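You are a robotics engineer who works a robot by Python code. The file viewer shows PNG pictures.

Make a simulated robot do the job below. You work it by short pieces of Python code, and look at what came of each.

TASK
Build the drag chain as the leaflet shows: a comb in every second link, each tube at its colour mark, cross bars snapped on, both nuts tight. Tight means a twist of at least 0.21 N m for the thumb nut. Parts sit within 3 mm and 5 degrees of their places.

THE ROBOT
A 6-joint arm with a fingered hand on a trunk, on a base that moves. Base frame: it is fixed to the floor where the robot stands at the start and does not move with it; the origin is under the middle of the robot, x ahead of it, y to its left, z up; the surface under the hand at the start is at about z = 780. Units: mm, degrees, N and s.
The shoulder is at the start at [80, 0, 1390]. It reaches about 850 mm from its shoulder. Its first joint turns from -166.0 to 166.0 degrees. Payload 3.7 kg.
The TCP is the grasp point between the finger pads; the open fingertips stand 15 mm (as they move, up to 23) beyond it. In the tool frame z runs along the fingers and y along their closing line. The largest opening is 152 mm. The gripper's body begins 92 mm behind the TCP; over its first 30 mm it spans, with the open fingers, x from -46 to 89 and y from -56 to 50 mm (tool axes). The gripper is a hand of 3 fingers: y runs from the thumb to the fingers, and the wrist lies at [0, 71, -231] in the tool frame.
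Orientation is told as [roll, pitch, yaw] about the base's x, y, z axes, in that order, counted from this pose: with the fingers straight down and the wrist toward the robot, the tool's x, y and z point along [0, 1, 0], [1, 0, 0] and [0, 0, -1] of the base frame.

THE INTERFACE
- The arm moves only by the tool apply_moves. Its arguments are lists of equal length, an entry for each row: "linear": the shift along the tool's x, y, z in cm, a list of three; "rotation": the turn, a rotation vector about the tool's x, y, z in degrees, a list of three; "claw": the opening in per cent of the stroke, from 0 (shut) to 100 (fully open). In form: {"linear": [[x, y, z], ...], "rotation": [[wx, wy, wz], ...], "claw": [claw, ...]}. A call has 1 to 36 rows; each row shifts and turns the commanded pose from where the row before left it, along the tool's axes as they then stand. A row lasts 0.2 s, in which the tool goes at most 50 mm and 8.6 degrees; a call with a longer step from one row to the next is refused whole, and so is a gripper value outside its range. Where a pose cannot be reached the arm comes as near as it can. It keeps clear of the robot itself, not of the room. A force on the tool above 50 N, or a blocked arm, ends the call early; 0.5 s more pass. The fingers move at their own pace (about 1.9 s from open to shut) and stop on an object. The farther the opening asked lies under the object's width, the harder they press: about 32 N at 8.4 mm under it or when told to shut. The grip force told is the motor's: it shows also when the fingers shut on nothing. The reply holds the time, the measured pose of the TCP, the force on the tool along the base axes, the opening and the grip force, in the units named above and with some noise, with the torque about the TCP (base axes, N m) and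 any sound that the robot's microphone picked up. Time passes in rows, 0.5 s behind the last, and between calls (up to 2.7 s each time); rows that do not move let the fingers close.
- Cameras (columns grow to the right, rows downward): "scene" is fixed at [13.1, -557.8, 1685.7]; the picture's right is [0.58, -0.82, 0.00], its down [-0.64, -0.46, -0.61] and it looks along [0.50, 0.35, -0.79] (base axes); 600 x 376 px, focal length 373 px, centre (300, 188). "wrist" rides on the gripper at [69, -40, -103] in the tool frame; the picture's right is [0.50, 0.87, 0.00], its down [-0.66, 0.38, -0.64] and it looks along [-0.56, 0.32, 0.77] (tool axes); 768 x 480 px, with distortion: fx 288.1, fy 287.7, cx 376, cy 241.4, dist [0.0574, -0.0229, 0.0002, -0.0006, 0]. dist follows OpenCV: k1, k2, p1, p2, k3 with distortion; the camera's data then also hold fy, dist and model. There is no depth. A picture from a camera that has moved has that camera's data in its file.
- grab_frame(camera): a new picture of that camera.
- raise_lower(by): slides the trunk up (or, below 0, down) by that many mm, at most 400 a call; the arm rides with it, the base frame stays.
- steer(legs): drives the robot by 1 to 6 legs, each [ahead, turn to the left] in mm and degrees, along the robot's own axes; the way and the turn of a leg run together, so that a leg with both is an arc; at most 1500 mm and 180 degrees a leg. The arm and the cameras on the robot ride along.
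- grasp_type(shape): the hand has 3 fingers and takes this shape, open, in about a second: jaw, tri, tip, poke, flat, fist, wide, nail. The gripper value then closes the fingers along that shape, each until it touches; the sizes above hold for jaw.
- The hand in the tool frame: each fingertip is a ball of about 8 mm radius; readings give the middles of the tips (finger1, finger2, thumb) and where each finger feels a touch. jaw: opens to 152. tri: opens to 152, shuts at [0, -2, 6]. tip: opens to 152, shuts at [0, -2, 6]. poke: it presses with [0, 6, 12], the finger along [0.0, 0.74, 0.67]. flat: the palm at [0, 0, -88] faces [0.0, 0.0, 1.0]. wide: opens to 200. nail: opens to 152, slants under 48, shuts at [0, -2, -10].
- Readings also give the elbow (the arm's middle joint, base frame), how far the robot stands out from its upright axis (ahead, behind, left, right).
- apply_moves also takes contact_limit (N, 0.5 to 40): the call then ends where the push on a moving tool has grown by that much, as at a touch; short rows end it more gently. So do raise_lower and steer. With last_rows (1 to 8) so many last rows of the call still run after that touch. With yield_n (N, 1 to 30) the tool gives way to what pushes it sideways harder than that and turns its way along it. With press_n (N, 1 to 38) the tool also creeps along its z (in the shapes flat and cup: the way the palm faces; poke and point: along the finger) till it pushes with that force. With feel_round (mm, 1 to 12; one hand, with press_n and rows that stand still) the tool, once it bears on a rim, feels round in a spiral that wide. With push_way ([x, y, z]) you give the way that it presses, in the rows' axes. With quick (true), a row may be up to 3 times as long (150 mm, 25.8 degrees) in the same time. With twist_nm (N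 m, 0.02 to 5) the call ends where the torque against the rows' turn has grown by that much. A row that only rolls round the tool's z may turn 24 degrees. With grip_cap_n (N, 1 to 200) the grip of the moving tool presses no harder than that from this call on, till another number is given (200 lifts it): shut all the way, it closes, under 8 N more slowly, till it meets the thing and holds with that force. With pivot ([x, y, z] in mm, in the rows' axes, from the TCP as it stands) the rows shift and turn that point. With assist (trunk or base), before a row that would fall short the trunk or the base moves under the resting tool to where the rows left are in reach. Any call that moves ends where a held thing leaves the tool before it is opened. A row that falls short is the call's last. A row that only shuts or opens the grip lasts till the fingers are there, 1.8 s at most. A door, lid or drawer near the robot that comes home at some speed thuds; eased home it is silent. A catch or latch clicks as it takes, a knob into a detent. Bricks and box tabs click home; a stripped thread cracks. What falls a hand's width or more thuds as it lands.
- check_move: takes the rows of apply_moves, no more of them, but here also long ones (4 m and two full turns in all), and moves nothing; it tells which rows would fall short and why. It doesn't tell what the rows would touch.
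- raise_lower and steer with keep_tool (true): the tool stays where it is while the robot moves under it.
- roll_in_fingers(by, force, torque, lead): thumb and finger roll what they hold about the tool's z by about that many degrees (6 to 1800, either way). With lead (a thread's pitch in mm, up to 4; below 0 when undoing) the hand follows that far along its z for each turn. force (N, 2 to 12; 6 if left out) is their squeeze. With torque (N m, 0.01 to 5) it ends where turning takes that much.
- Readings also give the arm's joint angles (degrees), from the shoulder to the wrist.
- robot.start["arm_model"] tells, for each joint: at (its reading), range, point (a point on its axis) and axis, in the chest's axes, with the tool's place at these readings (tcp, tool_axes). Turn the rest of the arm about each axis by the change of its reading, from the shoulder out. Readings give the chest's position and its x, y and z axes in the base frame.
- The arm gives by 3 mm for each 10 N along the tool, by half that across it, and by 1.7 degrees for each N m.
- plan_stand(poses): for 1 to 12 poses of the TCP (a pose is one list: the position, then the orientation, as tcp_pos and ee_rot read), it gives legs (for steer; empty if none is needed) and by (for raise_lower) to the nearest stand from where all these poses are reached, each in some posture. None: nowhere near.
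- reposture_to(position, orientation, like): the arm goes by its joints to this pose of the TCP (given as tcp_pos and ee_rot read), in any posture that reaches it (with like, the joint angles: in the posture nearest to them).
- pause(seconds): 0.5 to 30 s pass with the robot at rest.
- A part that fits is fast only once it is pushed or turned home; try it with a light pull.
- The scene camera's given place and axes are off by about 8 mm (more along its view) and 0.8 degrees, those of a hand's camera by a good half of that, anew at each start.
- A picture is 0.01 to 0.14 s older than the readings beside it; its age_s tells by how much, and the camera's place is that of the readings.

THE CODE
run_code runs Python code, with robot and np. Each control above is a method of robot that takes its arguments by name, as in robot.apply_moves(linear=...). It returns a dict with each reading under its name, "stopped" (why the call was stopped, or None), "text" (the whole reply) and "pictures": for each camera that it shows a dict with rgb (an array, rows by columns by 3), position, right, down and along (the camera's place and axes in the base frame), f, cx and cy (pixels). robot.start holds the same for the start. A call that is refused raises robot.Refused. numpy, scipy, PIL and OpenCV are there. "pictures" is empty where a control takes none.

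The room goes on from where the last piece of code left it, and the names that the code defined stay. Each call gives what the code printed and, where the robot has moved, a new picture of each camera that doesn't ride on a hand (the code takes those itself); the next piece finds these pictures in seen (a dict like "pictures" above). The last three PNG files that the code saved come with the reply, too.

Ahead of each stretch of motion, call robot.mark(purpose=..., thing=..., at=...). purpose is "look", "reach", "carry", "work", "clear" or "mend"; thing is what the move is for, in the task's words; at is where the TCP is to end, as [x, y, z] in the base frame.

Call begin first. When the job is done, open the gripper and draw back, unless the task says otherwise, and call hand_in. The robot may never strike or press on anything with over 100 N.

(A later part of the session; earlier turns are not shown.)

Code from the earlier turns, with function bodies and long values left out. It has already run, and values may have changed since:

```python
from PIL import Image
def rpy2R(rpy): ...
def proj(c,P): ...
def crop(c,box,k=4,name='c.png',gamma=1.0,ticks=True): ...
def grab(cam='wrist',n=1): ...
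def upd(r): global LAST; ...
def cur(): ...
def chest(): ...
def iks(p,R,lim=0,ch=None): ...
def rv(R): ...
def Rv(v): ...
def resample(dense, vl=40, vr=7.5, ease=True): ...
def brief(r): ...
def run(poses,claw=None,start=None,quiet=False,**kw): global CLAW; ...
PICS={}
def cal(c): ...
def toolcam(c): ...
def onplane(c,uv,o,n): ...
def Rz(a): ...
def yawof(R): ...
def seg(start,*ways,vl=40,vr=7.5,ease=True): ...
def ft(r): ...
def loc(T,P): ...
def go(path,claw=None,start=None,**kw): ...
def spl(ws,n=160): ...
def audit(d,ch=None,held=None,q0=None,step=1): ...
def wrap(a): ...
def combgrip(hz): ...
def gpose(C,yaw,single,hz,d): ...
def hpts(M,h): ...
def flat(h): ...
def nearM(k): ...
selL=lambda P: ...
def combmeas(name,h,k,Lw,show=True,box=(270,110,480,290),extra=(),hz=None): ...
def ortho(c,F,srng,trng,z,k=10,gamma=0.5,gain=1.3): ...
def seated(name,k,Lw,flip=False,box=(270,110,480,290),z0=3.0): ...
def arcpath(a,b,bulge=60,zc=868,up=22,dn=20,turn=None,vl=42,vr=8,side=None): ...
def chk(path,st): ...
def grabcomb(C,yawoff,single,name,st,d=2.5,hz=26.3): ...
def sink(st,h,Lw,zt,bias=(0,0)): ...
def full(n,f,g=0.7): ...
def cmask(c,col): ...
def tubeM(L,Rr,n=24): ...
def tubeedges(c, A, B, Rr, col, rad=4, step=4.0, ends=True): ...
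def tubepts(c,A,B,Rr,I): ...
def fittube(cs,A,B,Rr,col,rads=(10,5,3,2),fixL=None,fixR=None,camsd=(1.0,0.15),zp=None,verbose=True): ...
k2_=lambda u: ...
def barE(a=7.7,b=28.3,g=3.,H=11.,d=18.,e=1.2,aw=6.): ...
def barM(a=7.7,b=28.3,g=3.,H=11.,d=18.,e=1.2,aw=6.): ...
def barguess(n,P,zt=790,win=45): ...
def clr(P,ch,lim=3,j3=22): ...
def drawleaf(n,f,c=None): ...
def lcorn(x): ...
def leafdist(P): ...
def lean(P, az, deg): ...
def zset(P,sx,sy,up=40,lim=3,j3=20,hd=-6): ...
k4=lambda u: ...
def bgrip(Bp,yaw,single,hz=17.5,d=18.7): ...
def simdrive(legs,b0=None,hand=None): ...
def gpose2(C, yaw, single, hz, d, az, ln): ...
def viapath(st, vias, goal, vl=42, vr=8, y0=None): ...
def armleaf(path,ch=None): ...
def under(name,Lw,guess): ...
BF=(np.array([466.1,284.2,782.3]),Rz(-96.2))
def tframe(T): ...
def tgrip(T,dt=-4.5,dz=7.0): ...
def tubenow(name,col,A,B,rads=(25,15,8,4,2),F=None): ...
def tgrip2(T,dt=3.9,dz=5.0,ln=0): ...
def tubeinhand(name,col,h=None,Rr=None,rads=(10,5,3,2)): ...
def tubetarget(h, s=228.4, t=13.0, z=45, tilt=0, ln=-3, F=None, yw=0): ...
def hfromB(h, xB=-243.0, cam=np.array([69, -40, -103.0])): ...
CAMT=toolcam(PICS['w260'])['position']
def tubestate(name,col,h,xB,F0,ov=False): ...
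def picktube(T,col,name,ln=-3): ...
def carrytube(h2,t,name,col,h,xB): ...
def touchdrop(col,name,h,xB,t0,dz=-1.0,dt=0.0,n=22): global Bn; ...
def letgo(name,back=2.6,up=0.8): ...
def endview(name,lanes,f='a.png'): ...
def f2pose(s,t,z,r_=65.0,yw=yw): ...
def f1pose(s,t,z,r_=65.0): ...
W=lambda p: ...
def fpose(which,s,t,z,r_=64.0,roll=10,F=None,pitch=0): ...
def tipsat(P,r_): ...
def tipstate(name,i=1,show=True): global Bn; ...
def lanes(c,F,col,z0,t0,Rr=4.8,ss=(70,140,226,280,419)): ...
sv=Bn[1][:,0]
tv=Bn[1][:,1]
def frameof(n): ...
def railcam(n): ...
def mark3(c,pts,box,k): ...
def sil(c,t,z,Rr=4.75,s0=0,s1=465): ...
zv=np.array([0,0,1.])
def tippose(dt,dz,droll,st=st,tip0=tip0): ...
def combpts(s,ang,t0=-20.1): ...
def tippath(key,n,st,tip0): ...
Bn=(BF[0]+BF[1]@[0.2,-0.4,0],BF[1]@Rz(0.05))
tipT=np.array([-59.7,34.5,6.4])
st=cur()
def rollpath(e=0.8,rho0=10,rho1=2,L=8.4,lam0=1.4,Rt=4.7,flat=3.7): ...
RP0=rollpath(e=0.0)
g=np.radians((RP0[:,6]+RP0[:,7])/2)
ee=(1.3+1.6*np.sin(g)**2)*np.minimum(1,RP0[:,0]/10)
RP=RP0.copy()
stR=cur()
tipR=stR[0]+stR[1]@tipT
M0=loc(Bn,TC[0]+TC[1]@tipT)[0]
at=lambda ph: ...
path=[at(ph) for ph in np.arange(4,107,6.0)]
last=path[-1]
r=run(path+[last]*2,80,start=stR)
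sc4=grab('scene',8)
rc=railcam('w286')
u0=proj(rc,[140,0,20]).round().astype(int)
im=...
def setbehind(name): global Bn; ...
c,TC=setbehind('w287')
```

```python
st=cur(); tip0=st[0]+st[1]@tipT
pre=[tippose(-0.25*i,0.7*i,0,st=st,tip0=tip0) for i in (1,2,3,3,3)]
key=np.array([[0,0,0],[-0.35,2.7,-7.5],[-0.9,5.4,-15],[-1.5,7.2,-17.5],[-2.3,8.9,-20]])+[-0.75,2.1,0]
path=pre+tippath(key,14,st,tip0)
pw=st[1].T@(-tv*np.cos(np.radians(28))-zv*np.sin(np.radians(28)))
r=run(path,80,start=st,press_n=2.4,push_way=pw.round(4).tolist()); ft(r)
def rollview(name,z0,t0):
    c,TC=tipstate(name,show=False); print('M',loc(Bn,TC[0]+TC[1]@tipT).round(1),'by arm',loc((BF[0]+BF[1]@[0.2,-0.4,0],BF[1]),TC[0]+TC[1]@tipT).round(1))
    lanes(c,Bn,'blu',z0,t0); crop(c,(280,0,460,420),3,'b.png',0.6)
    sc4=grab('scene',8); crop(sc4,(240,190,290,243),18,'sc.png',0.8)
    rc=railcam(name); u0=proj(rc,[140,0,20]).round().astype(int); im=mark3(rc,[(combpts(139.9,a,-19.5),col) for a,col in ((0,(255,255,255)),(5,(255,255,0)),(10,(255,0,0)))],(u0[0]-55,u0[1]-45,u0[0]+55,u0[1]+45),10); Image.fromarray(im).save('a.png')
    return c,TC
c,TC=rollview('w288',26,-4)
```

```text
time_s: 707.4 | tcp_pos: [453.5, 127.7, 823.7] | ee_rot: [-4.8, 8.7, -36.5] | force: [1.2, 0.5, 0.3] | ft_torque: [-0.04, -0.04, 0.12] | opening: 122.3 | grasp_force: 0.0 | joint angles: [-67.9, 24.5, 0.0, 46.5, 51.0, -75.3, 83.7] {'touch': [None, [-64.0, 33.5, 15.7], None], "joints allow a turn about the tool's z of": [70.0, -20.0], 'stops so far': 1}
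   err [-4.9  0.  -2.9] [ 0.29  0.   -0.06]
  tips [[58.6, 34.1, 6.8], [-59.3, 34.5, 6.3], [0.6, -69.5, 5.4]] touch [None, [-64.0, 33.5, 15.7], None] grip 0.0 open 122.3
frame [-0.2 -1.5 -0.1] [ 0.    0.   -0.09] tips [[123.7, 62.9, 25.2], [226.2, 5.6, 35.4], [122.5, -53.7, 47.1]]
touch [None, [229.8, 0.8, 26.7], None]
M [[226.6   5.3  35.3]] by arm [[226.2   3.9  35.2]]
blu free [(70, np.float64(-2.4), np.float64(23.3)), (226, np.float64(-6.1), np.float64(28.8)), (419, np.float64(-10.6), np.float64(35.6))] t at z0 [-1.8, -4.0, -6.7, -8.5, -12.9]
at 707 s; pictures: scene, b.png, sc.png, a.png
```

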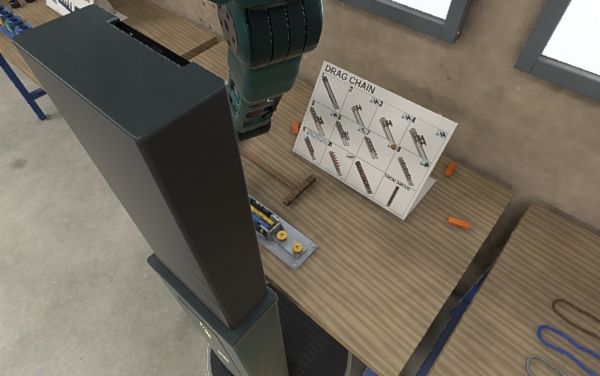

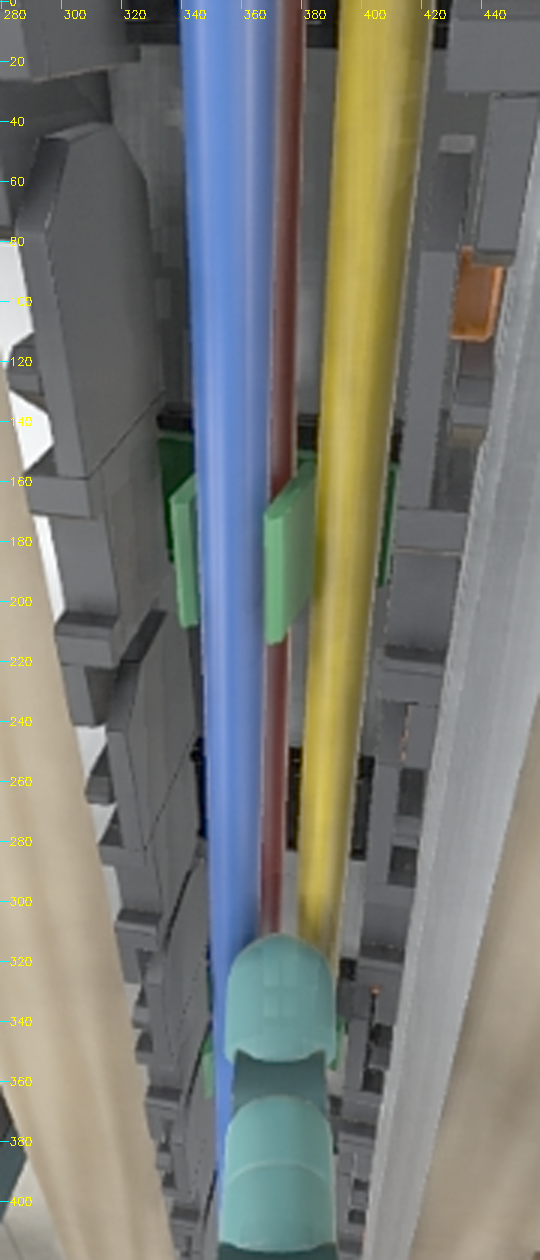

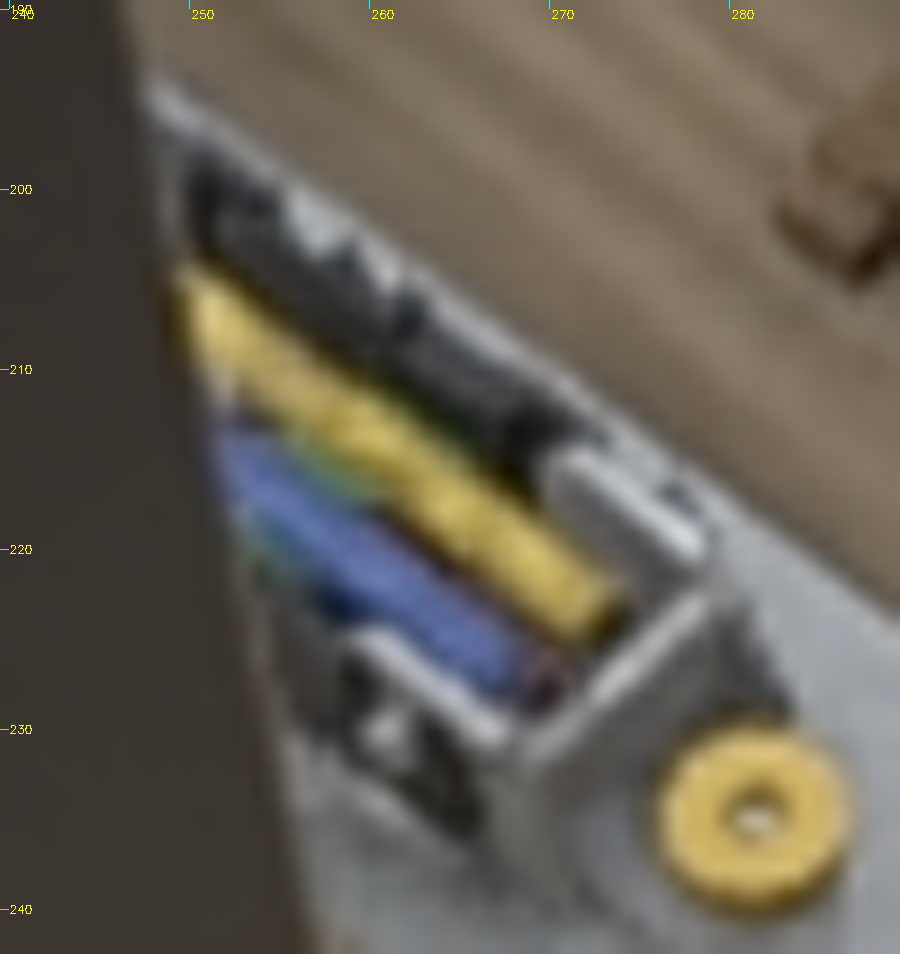

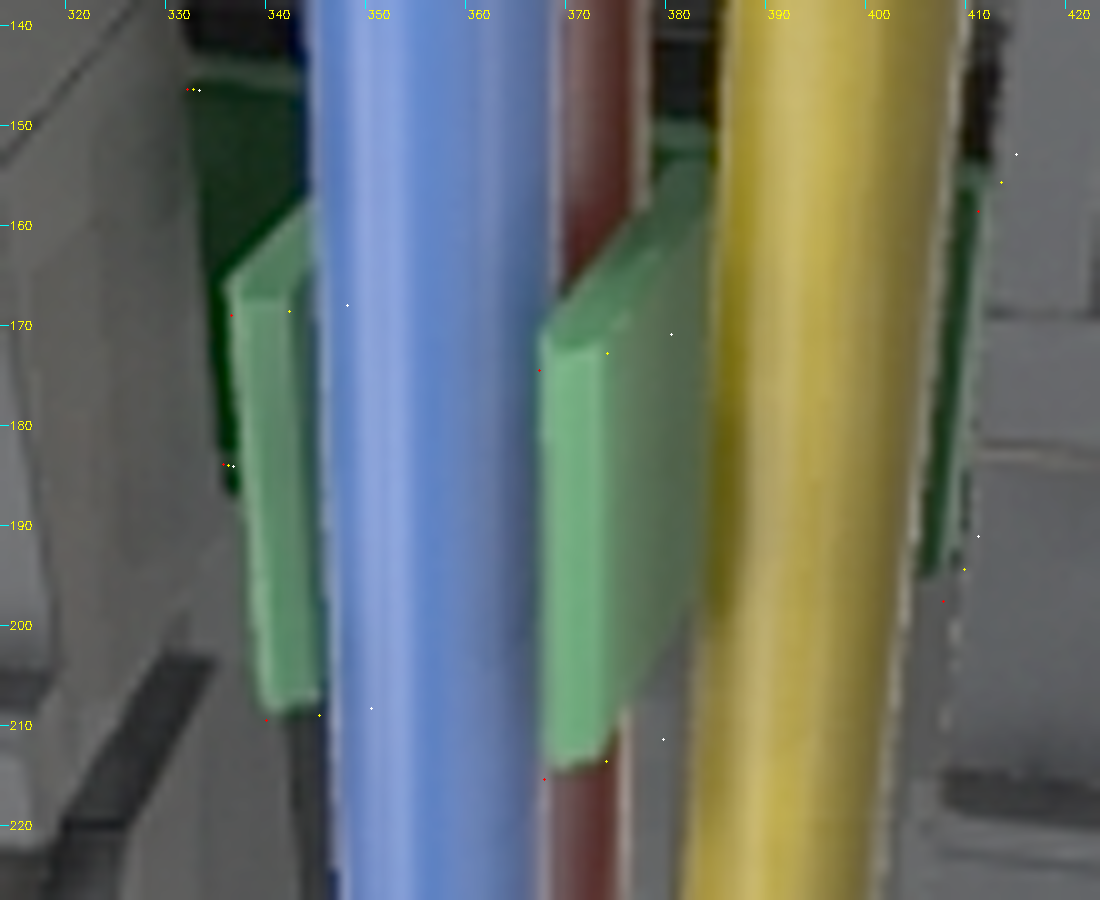

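```python
st=cur(); tip0=st[0]+st[1]@tipT
path=tippath([[0,0,0],[-0.7,1.0,0],[-1.6,4.4,0]],6,st,tip0); path+=[path[-1]]*2
r=run(path,80,start=st); ft(r)
c,TC=rollview('w289',28,-5)
```

```text
time_s: 709.1 | tcp_pos: [453.3, 127.1, 830.2] | ee_rot: [-4.8, 8.7, -36.3] | force: [2.7, 0.1, 0.1] | ft_torque: [-0.08, -0.04, 0.19] | opening: 120.9 | grasp_force: 0.1 | joint angles: [-68.2, 23.7, 0.0, 49.0, 50.6, -76.4, 85.2] {'mean force': [2.3, 0.0, 0.84], 'touch': [None, [-65.4, 32.5, 14.3], None], "joints allow a turn about the tool's z of": [60.0, -30.0], 'stops so far': 1}
   err [ 1.4 -0.8  2.1] [0.  0.  0.2]
  tips [[58.6, 34.1, 6.8], [-59.3, 34.5, 6.3], [0.6, -69.5, 5.4]] touch [None, [-65.4, 32.5, 14.3], None] grip 0.1 open 120.9
frame [-0.5 -2.1  0.5] [0.  0.  0.1] tips [[124.4, 62.1, 30.0], [226.8, 4.7, 40.3], [123.0, -54.6, 51.8]]
touch [None, [231.1, -1.4, 33.3], None]
M [[227.1   4.5  40.3]] by arm [[226.4   3.2  40.8]]
blu free [(70, np.float64(-1.1), np.float64(24.9)), (226, np.float64(-6.5), np.float64(30.7)), (419, np.float64(-13.2), np.float64(37.9))] t at z0 [-0.5, -3.4, -7.1, -9.3, -15.2]
at 709 s; pictures: scene, b.png, sc.png, a.png
```

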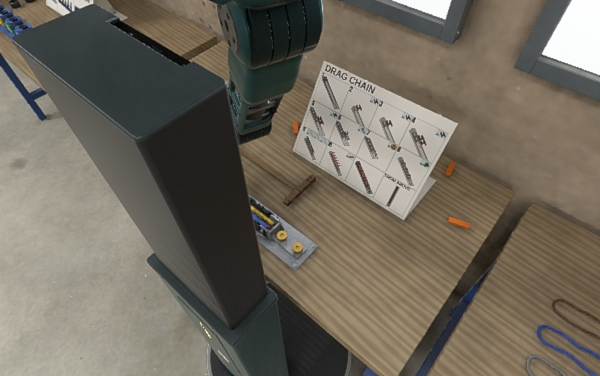

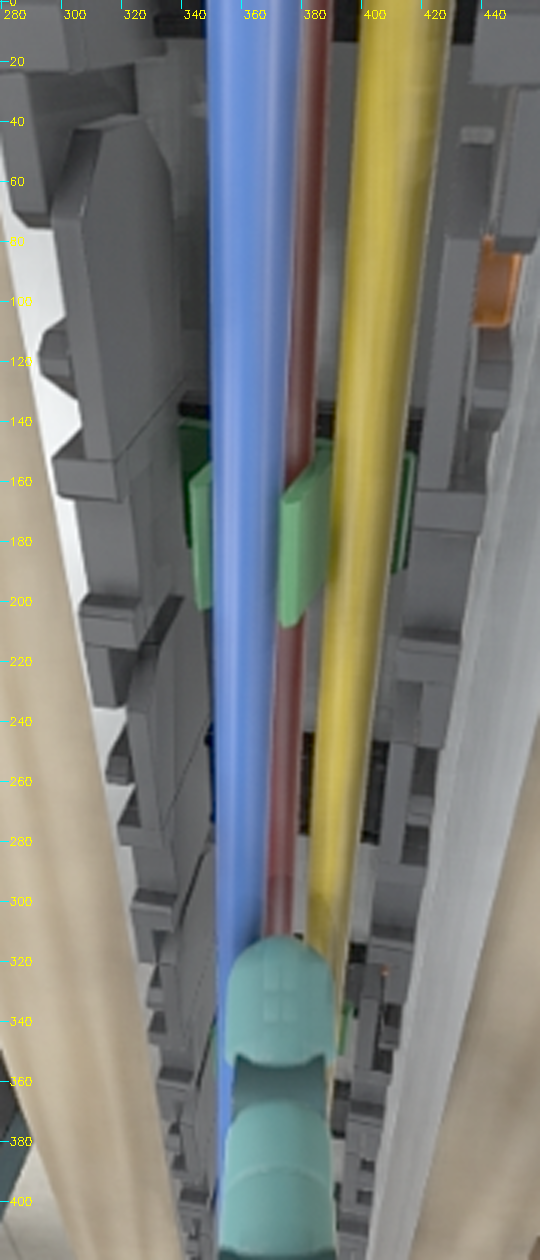

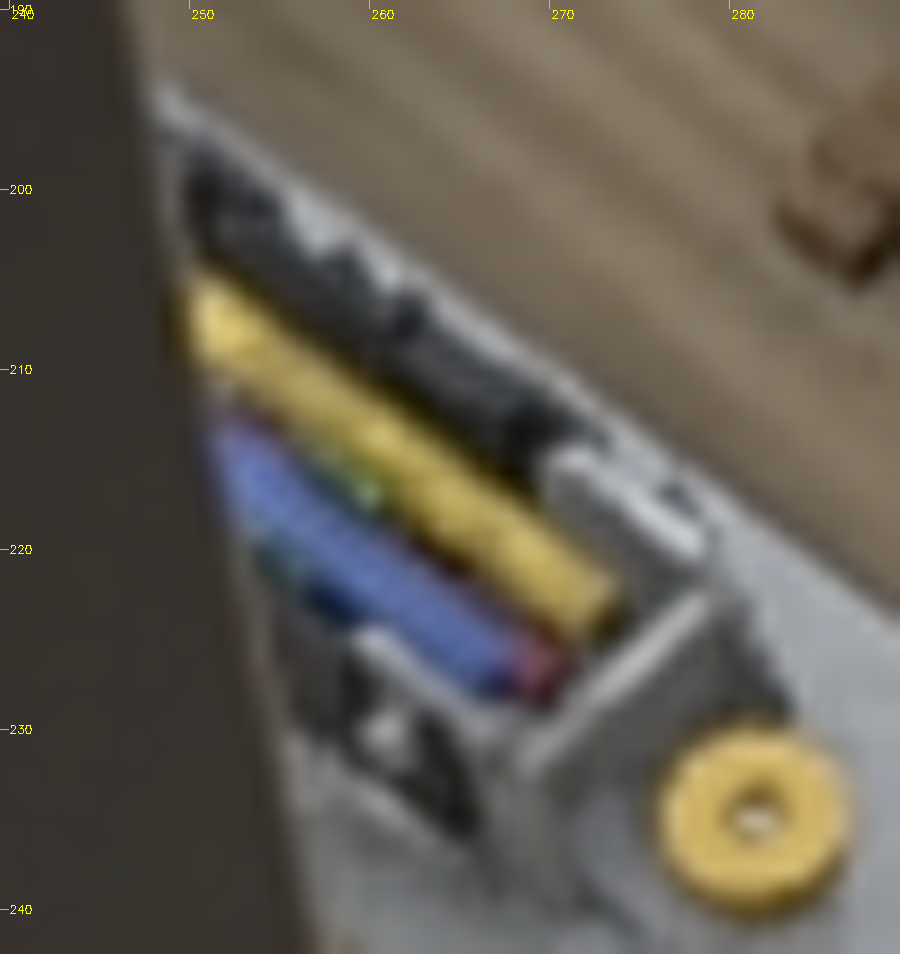

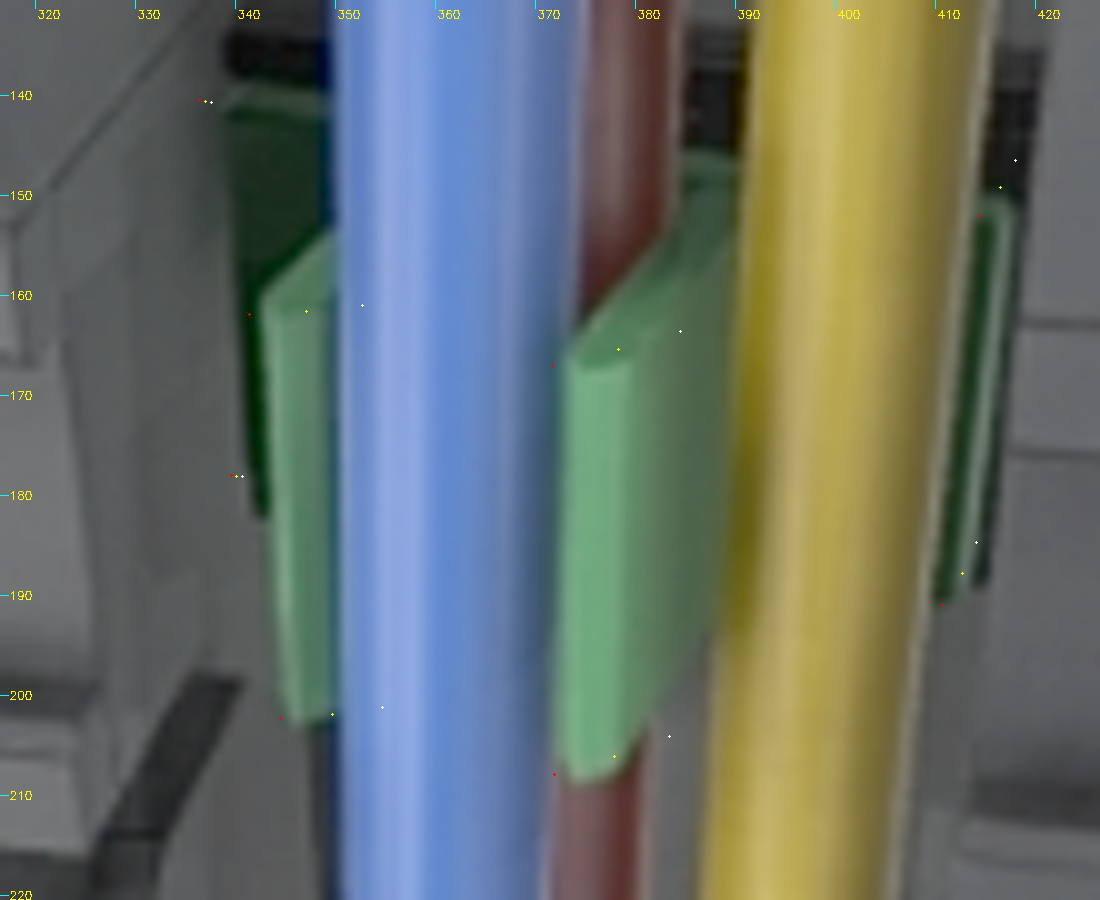

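```python
tc=toolcam(PICS['w278']); er=np.array([0.866,0.5,0]); el=np.array([0.5,-0.866,0])
J=[onplane(tc,np.array([uv]),el*o,el)[0] for uv,o in (((580,160),10),((655,240),13))]; J=[p-el*(p@el) for p in J]; print([(round(p@er,1),round(p[2],1)) for p in J])
c8=cal('w278'); 
for uv in ((502,117),(738,113),(495,147)): print(uv,loc(Bn,onplane(c8,np.array([uv]),np.array([0,0,794.]),np.array([0,0,1.]))).round(1))
st=cur(); KT=np.array([-65.8,32.0,14.6]); K0=st[0]+st[1]@KT; print('K',loc(Bn,K0))
def kpose(dt,dz,droll,pitch,st=st,K0=K0):
    ax=st[1]@np.array([0.5,0.866,0]); ax=ax*np.sign(ax@tv)
    R=Rv(sv*droll)@Rv(ax*pitch)@st[1]; return K0+tv*dt+zv*dz-R@KT,R
for dr,pt in ((-20,8),(-28,12),(-28,16),(-35,16)):
  for dt,dz in ((-3,4),(-14,7)):
    P=kpose(dt,dz,dr,pt); pts=[np.array([59,34,6.]),J[0],J[1],np.array([35,20,-100.])]
    print(dr,pt,dt,chk([P],st)[:60],[loc(Bn,P[0]+P[1]@p)[0].round().tolist() for p in pts],[q[[3,4,5]].round().tolist() for q in iks(*P,0) if q[5]<0][:1],'leaf',clr(P,chest()))
```

```text
[(np.float64(72.5), np.float64(-15.9)), (np.float64(67.9), np.float64(-51.5))]
(502, 117) [[121.7  81.7  11.2]]
(738, 113) [[127.3 221.7  11.2]]
(495, 147) [[136.2  82.5  11.2]]
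K [[231.01116041  -1.42277513  33.61235403]]
-20 8 -3 every row is in reach [[126.0, 63.0, 26.0], [127.0, 77.0, 44.0], [134.0, 91.0, 76.0], [155.0, 93.0, 128.0]] [] leaf None
-20 8 -14 every row is in reach [[126.0, 52.0, 29.0], [127.0, 66.0, 47.0], [134.0, 80.0, 79.0], [155.0, 82.0, 131.0]] [[25.0, 71.0, -83.0]] leaf (163, 157, 403, 'R', 64)
-28 12 -3 would fall short: row 1 (row 1: the arm is stretched; short  [[128.0, 65.0, 23.0], [131.0, 81.0, 38.0], [140.0, 99.0, 67.0], [164.0, 108.0, 117.0]] [] leaf None
-28 12 -14 would fall short: row 1 (row 1: the arm is stretched; short  [[128.0, 54.0, 26.0], [130.0, 70.0, 41.0], [140.0, 88.0, 70.0], [164.0, 97.0, 120.0]] [] leaf None
-28 16 -3 would fall short: row 1 (row 1: the arm is stretched; short  [[130.0, 69.0, 29.0], [134.0, 86.0, 43.0], [147.0, 103.0, 72.0], [173.0, 111.0, 121.0]] [] leaf None
-28 16 -14 would fall short: row 1 (row 1: the arm is stretched; short  [[130.0, 58.0, 32.0], [134.0, 75.0, 46.0], [147.0, 92.0, 75.0], [173.0, 100.0, 124.0]] [] leaf None
-35 16 -3 would fall short: row 1 (row 1: the arm is stretched; short  [[130.0, 68.0, 20.0], [134.0, 86.0, 32.0], [147.0, 107.0, 59.0], [173.0, 120.0, 106.0]] [] leaf None
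-35 16 -14 would fall short: row 1 (row 1: the arm is stretched; short  [[130.0, 57.0, 23.0], [134.0, 75.0, 35.0], [147.0, 96.0, 62.0], [173.0, 109.0, 109.0]] [] leaf None
at 709 s; pictures: scene
```

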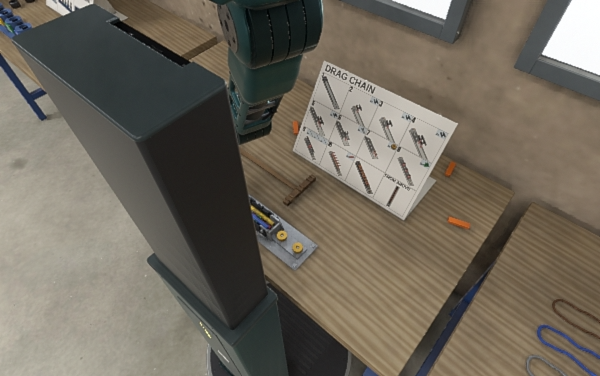

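```python
def kpose(dt,dz,droll,pitch,st=st,K0=K0,yaw=0):
    ax=st[1]@np.array([0.5,0.866,0]); ax=ax*np.sign(ax@tv)
    R=Rv(sv*droll)@Rv(ax*pitch)@st[1]; R=Rv(-R[:,2]*yaw)@R; return K0+tv*dt+zv*dz-R@KT,R
for dr in (-10,-15,-20,-25,-30):
    out=[]
    for pt in (0,8,15,22,30):
        s=[q for q in iks(*kpose(-3,4,dr,pt),0) if q[5]<0]; out.append(f"{pt}:"+(f"{s[0][3]:.0f}/{s[0][4]:.0f}/{s[0][5]:.0f}" if s else '--'))
    print(dr,' '.join(out))
```

```text
-10 0:31/59/-79 8:50/63/-81 15:59/66/-81 22:65/71/-80 30:69/76/-79
-15 0:-- 8:38/67/-82 15:50/70/-83 22:57/74/-83 30:62/79/-82
-20 0:-- 8:-- 15:37/74/-85 22:47/77/-85 30:53/82/-85
-25 0:-- 8:-- 15:-- 22:30/80/-87 30:40/85/-88
-30 0:-- 8:-- 15:-- 22:-- 30:--
at 709 s; pictures: none, as the robot has not moved
```

```python
st=cur(); KT=np.array([-65.4,32.4,14.6]); K0=st[0]+st[1]@KT
n=32; f=np.r_[0.3,0.7,np.ones(n-4),0.7,0.3]; f=np.cumsum(f)/f.sum()
path=[kpose(-0.9*min(1,x*6)-2.3*x**1.5,3.2*x,-23*x**1.25,25*x,st=st,K0=K0) for x in f]
Q=audit(path); print(Q[::5,3].round()); print(chk(path,st))
r=run(path+[path[-1]]*2,80,start=st); ft(r)
c,TC=rollview('w290',31,-6); print('K',loc(Bn,TC[0]+TC[1]@KT).round(1))
```

```text
q min [-68.  17.  41.  51. -87.  58.] max [-50.  23.  56.  81. -77.  85.] jump 1.6 leaf 118.0 wall 389.0 low [808, 811, 814, 817, 819, 821, 822, 823, 825, 825, 826]
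[51. 54. 56. 55. 53. 49. 42.]
every row is in reach
time_s: 716.2 | tcp_pos: [469.7, 112.3, 854.1] | ee_rot: [2.9, 40.6, -42.4] | force: [2.2, 0.2, 3.0] | ft_torque: [-0.24, 0.05, 0.09] | opening: 121.9 | grasp_force: 0.1 | joint angles: [-50.2, 19.8, 0.0, 39.5, 81.1, -86.5, 57.3] {'mean force': [1.36, -0.35, 2.99], 'touch': [None, [-66.3, 31.9, 14.9], None], "joints allow a turn about the tool's z of": [80.0, -30.0], 'stops so far': 1}
   err [ 0.2  0.1 -0.2] [-0.05  0.06  0.03]
  tips [[58.6, 34.1, 6.8], [-59.3, 34.5, 6.3], [0.6, -69.5, 5.4]] touch [None, [-66.3, 31.9, 14.9], None] grip 0.1 open 121.9
frame [-2.2 -1.7  0.3] [0.   0.   0.04] tips [[138.1, 77.8, 46.0], [231.1, 5.4, 41.6], [137.7, -20.8, 112.3]]
touch [None, [231.8, -4.7, 36.5], None]
M [[231.4   5.1  41.5]] by arm [[229.    4.   41.8]]
blu free [(70, np.float64(-0.2), np.float64(27.0)), (226, np.float64(-6.6), np.float64(32.1)), (419, np.float64(-14.5), np.float64(38.4))] t at z0 [2.4, -1.9, -7.3, -10.7, -19.4]
K [[231.5  -3.7  36.5]]
at 716 s; pictures: scene, b.png, sc.png, a.png
```

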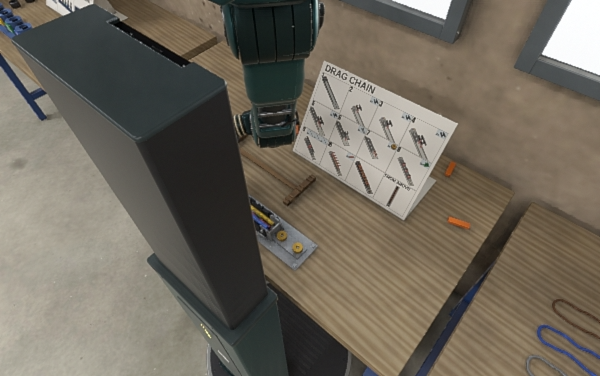

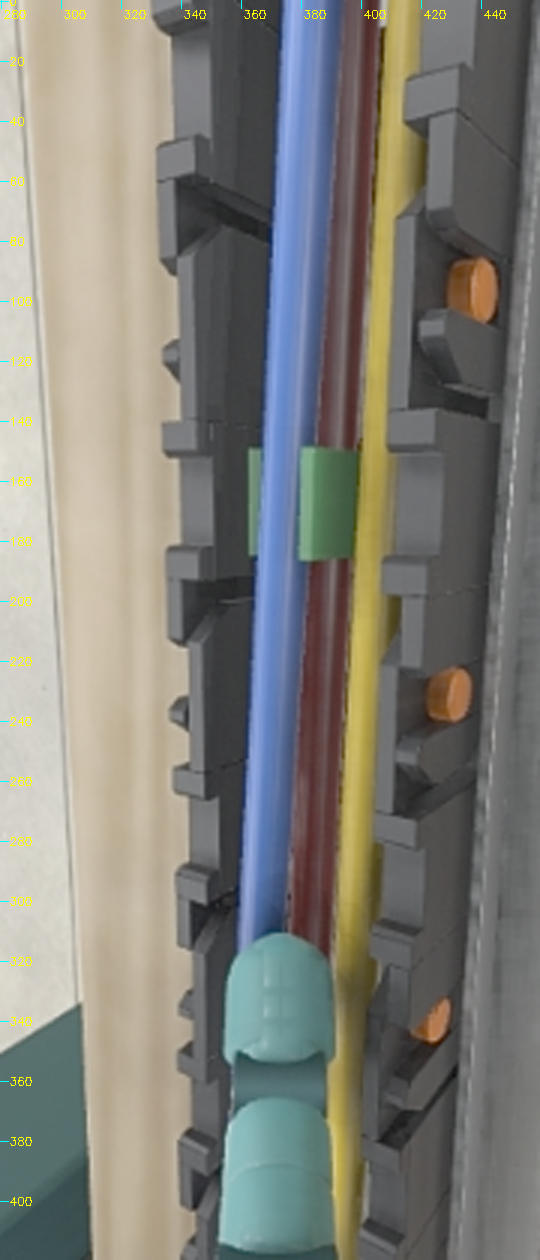

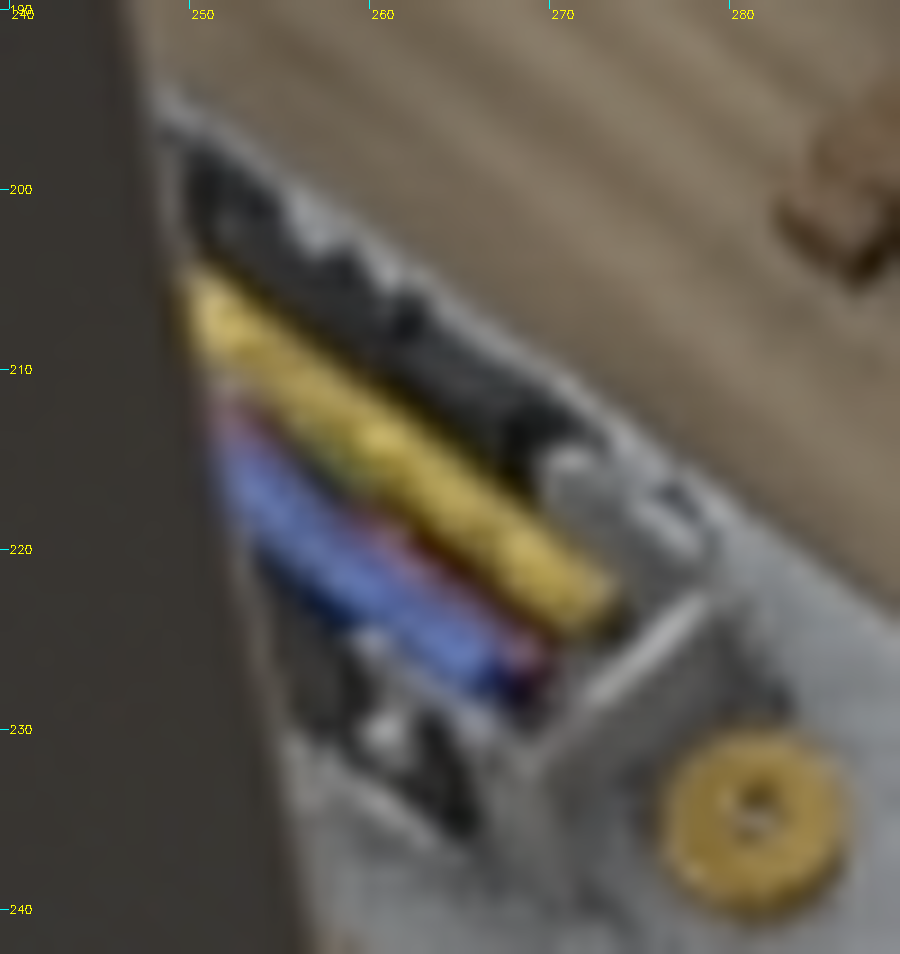

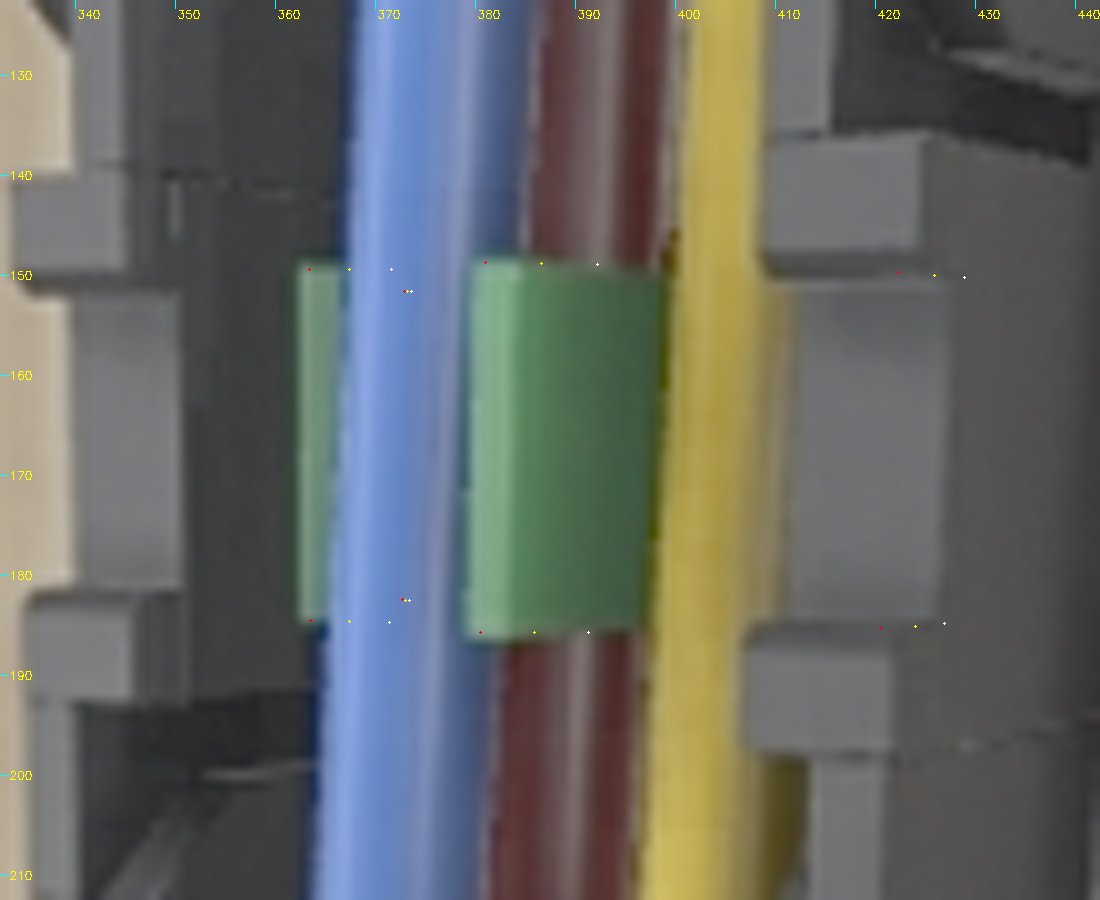

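```python
FR=(BF[0]+BF[1]@[0.2,-0.4,0],BF[1]@Rz(0.05)); sv,tv=FR[1][:,0],FR[1][:,1]
KT=np.array([-65.6,32.2,14.7])
def kabs(s,t,z,roll,pitch):
    R=Rv(sv*roll)@Rv(tv*pitch)@rpy2R([0,0,yawof(FR[1])+60]); return FR[0]+FR[1]@[s,t,z]-R@KT,R
print(loc(FR,cur()[0]+cur()[1]@KT),rv(kabs(0,0,0,-33,25)[1].T@cur()[1]))
ch=chest()
for dz in (-60,-90,-120,-150):
    ch2=(ch[0]+[0,0,dz],ch[1]); out=[]
    for pt in (10,18):
      for a in ((91,7,18,10),(91,0,34,-15),(91,-8,38,-25),(91,-8,38,-33),(91,7,40,10)):
        s=[q for q in iks(*kabs(*a,pt),0,ch2) if q[5]<0]; out.append((f"{s[0][3]:.0f}/{s[0][5]:.0f}/{s[0][6]:.0f}" if s else '--'))
      out.append('|')
    print(dz,' '.join(out))
for a in ((91,7,18,10,12),(91,0,34,-15,12),(91,-14,37,-28,12)):
    P=kabs(*a); print([loc(FR,P[0]+P[1]@np.array(p))[0].round().tolist() for p in ([59,34,6.],[0,-69,6.],[-59.5,34.5,6.3],CAMT)])
```

```text
[[230.09067659  -5.63535386  37.17813245]] [ 0.15293256  0.09442984 -0.22308454]
-60 42/-59/91 -- -- -- 51/-64/96 | 58/-59/89 37/-69/74 -- -- 64/-64/92 |
-90 53/-66/97 28/-71/80 -- -- 59/-70/100 | 66/-65/93 50/-73/83 33/-75/75 -- 71/-69/97 |
-120 61/-72/101 43/-77/90 14/-76/75 -- 66/-76/104 | 73/-71/98 59/-77/90 47/-78/85 24/-80/73 77/-74/100 |
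-150 68/-78/105 53/-81/97 39/-82/91 -- 72/-81/107 | 79/-76/101 66/-80/96 56/-81/93 42/-82/86 82/-79/104 |
[[-12.0, 65.0, 59.0], [-12.0, -52.0, 39.0], [89.0, 10.0, 28.0], [-36.0, -11.0, 155.0]]
[[-12.0, 70.0, 47.0], [-12.0, -45.0, 78.0], [89.0, 7.0, 41.0], [-36.0, 41.0, 166.0]]
[[-12.0, 57.0, 34.0], [-12.0, -48.0, 90.0], [89.0, -5.0, 43.0], [-36.0, 56.0, 156.0]]
at 716 s; pictures: none, as the robot has not moved
```

```python
st=cur(); K0=st[0]+st[1]@KT
path=[(st[0]+tv*x+zv*z,st[1]) for x,z in ((1,0.2),(2.5,0.5),(4,1),(5.5,1.8),(7,3),(8.5,5),(10,8))]
a=path[-1]; Hm=kabs(190,7,52,8,15)
path+=resample(spl([a,kabs(226,6,52,-18,22),Hm]),25,6)
robot.mark(purpose='mend',thing='blue tube',at=kabs(91,7,18,10,15)[0].round(1).tolist())
r=go(path,80,start=st)
r=upd(robot.raise_lower(by=-130.0,keep_tool=True)); brief(r); print(r['chest position'],loc(FR,cur()[0]+cur()[1]@KT))
st=cur(); Hv=kabs(91,6.8,33,10,15)
path=resample(spl([st,kabs(125,7,46,10,15),Hv]),25,6); x,y=path[-2],path[-1]; path=path[:-1]+[(x[0]+(y[0]-x[0])*f,y[1]) for f in (0.75,1)]
r=go(path,80,start=st); Bn=FR
c,TC=tipstate('w291'); print('K',loc(Bn,TC[0]+TC[1]@KT).round(1)); lanes(c,Bn,'blu',20.9,0,ss=(0,70,140,280,419)); lanes(c,Bn,'yel',11.3,13.8,ss=(0,70,140,280,419))
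```

```text
time_s: 719.9 | tcp_pos: [457.9, 160.9, 867.0] | ee_rot: [17.1, 0.4, -35.4] | force: [-0.2, -0.7, -0.1] | ft_torque: [0.0, 0.01, -0.02] | opening: 122.4 | grasp_force: 0.1 | joint angles: [-76.5, 11.7, 0.0, 76.9, 38.2, -65.9, 90.5] {"joints allow a turn about the tool's z of": [60.0, -290.0], 'stops so far': 1}
   err [-1.8  0.3 -0.7] [ 0.1  -0.12 -0.37]
time_s: 722.3 | tcp_pos: [459.0, 160.7, 867.5] | ee_rot: [17.1, 0.5, -35.4] | force: [-0.1, 0.3, 0.1] | ft_torque: [-0.02, 0.0, -0.01] | opening: 122.4 | grasp_force: 0.1 | joint angles: [-76.5, 13.5, 0.0, 102.5, 34.5, -88.2, 107.0] {'stops so far': 1}
[274.5, -270.9, 1329.8] [[189.87531713   5.88671959  51.58107236]]
time_s: 724.0 | tcp_pos: [468.4, 259.6, 847.1] | ee_rot: [17.7, -1.2, -35.2] | force: [0.5, 0.6, 0.0] | ft_torque: [-0.02, 0.02, 0.03] | opening: 122.4 | grasp_force: 0.0 | joint angles: [-80.3, 29.3, 0.0, 72.9, 32.4, -74.9, 101.6] {"joints allow a turn about the tool's z of": [60.0, -290.0], 'stops so far': 1}
   err [-0.5  0.4 -1.6] [-0.11  0.22 -0.17]
frame [-2.1  0.1 -0.2] [ 0.    0.   -0.28] tips [[-7.7, 62.0, 77.2], [91.4, 8.9, 41.8], [-8.5, -55.3, 58.8]]
K [[93.4  5.4 31.8]]
blu free [(0, np.float64(-0.5), np.float64(26.1)), (140, np.float64(-0.2), np.float64(27.7)), (419, np.float64(0.4), np.float64(31.0))] t at z0 [-0.0, 0.2, 0.4, 0.9, 1.3]
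yel free [(0, np.float64(21.3), np.float64(-31.4)), (140, np.float64(18.4), np.float64(-18.6)), (419, np.float64(12.6), np.float64(7.0))] t at z0 [14.0, 13.7, 13.3, 12.6, 11.9]
at 724 s; pictures: scene, w291.png
```

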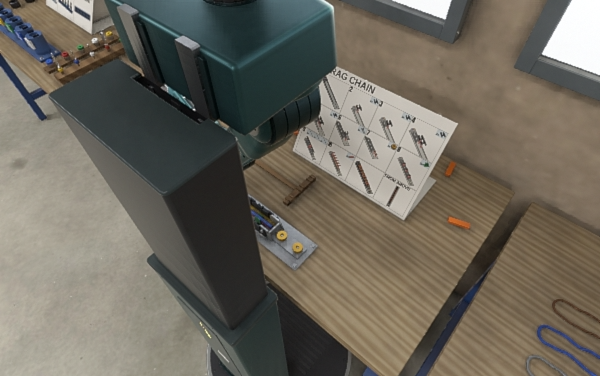

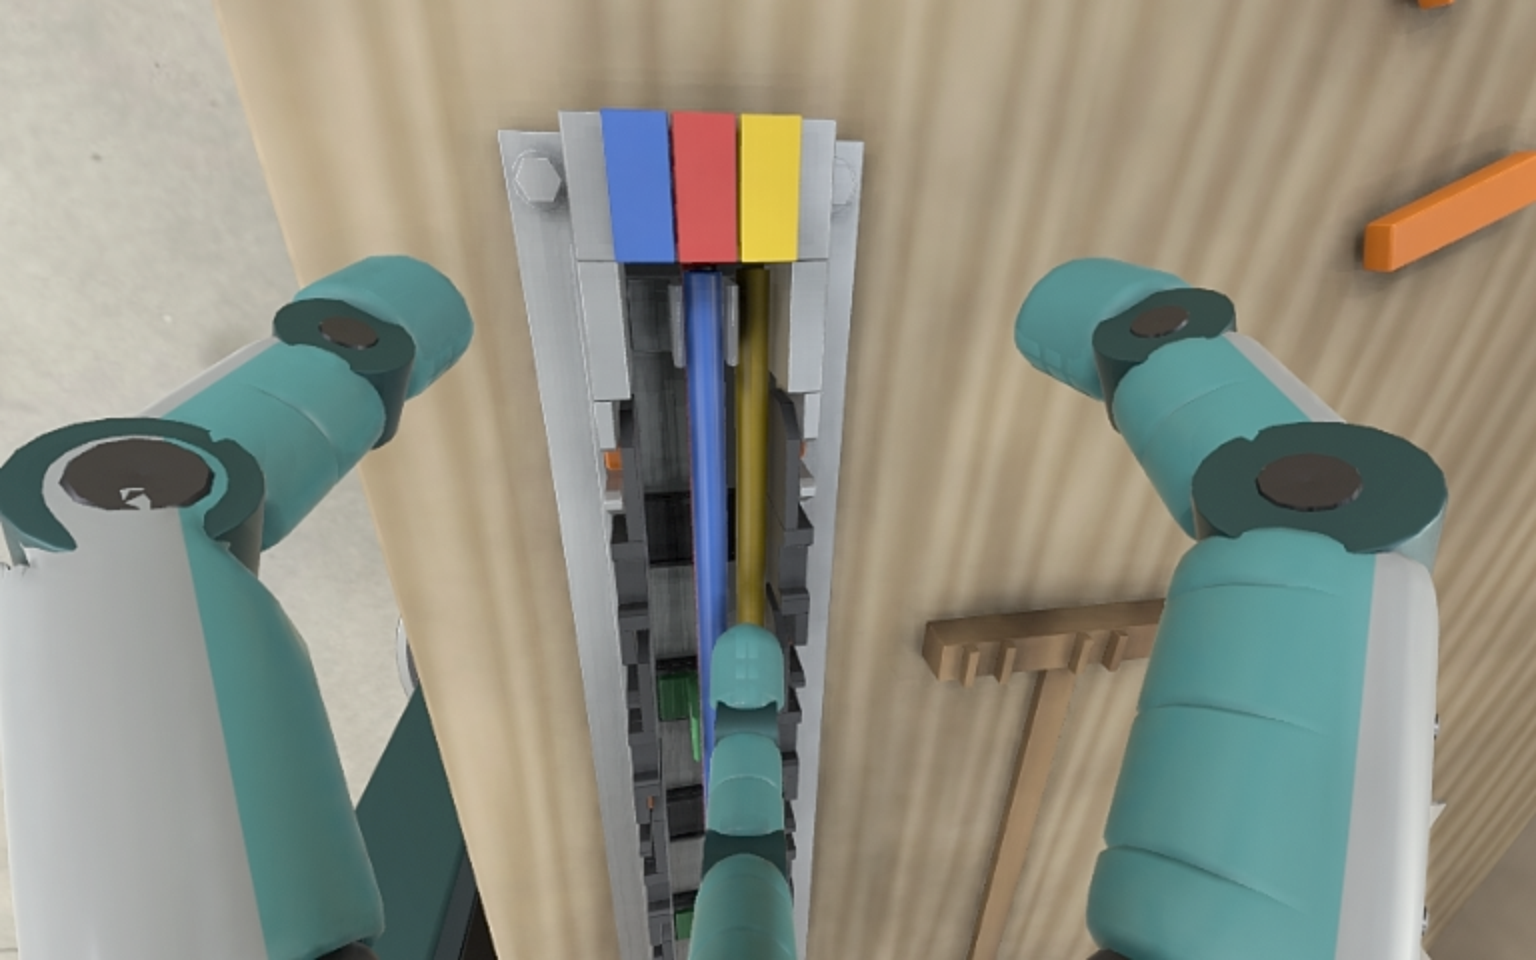

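```python
crop(c,(300,110,410,210),10,'a.png',0.5)
print(loc(Bn,c['position']).round(1))
Image.fromarray(np.hstack([ortho(c,Bn,(-25,20),(-25,25),z,k=14) for z in (25.6,16)])).save('b.png')
c13=cal('w13'); crop(c13,(300,270,360,345),12,'c.png',0.6)
```

```text
[[-26.  -13.5 174.8]]
at 724 s; pictures: a.png, b.png, c.png
```

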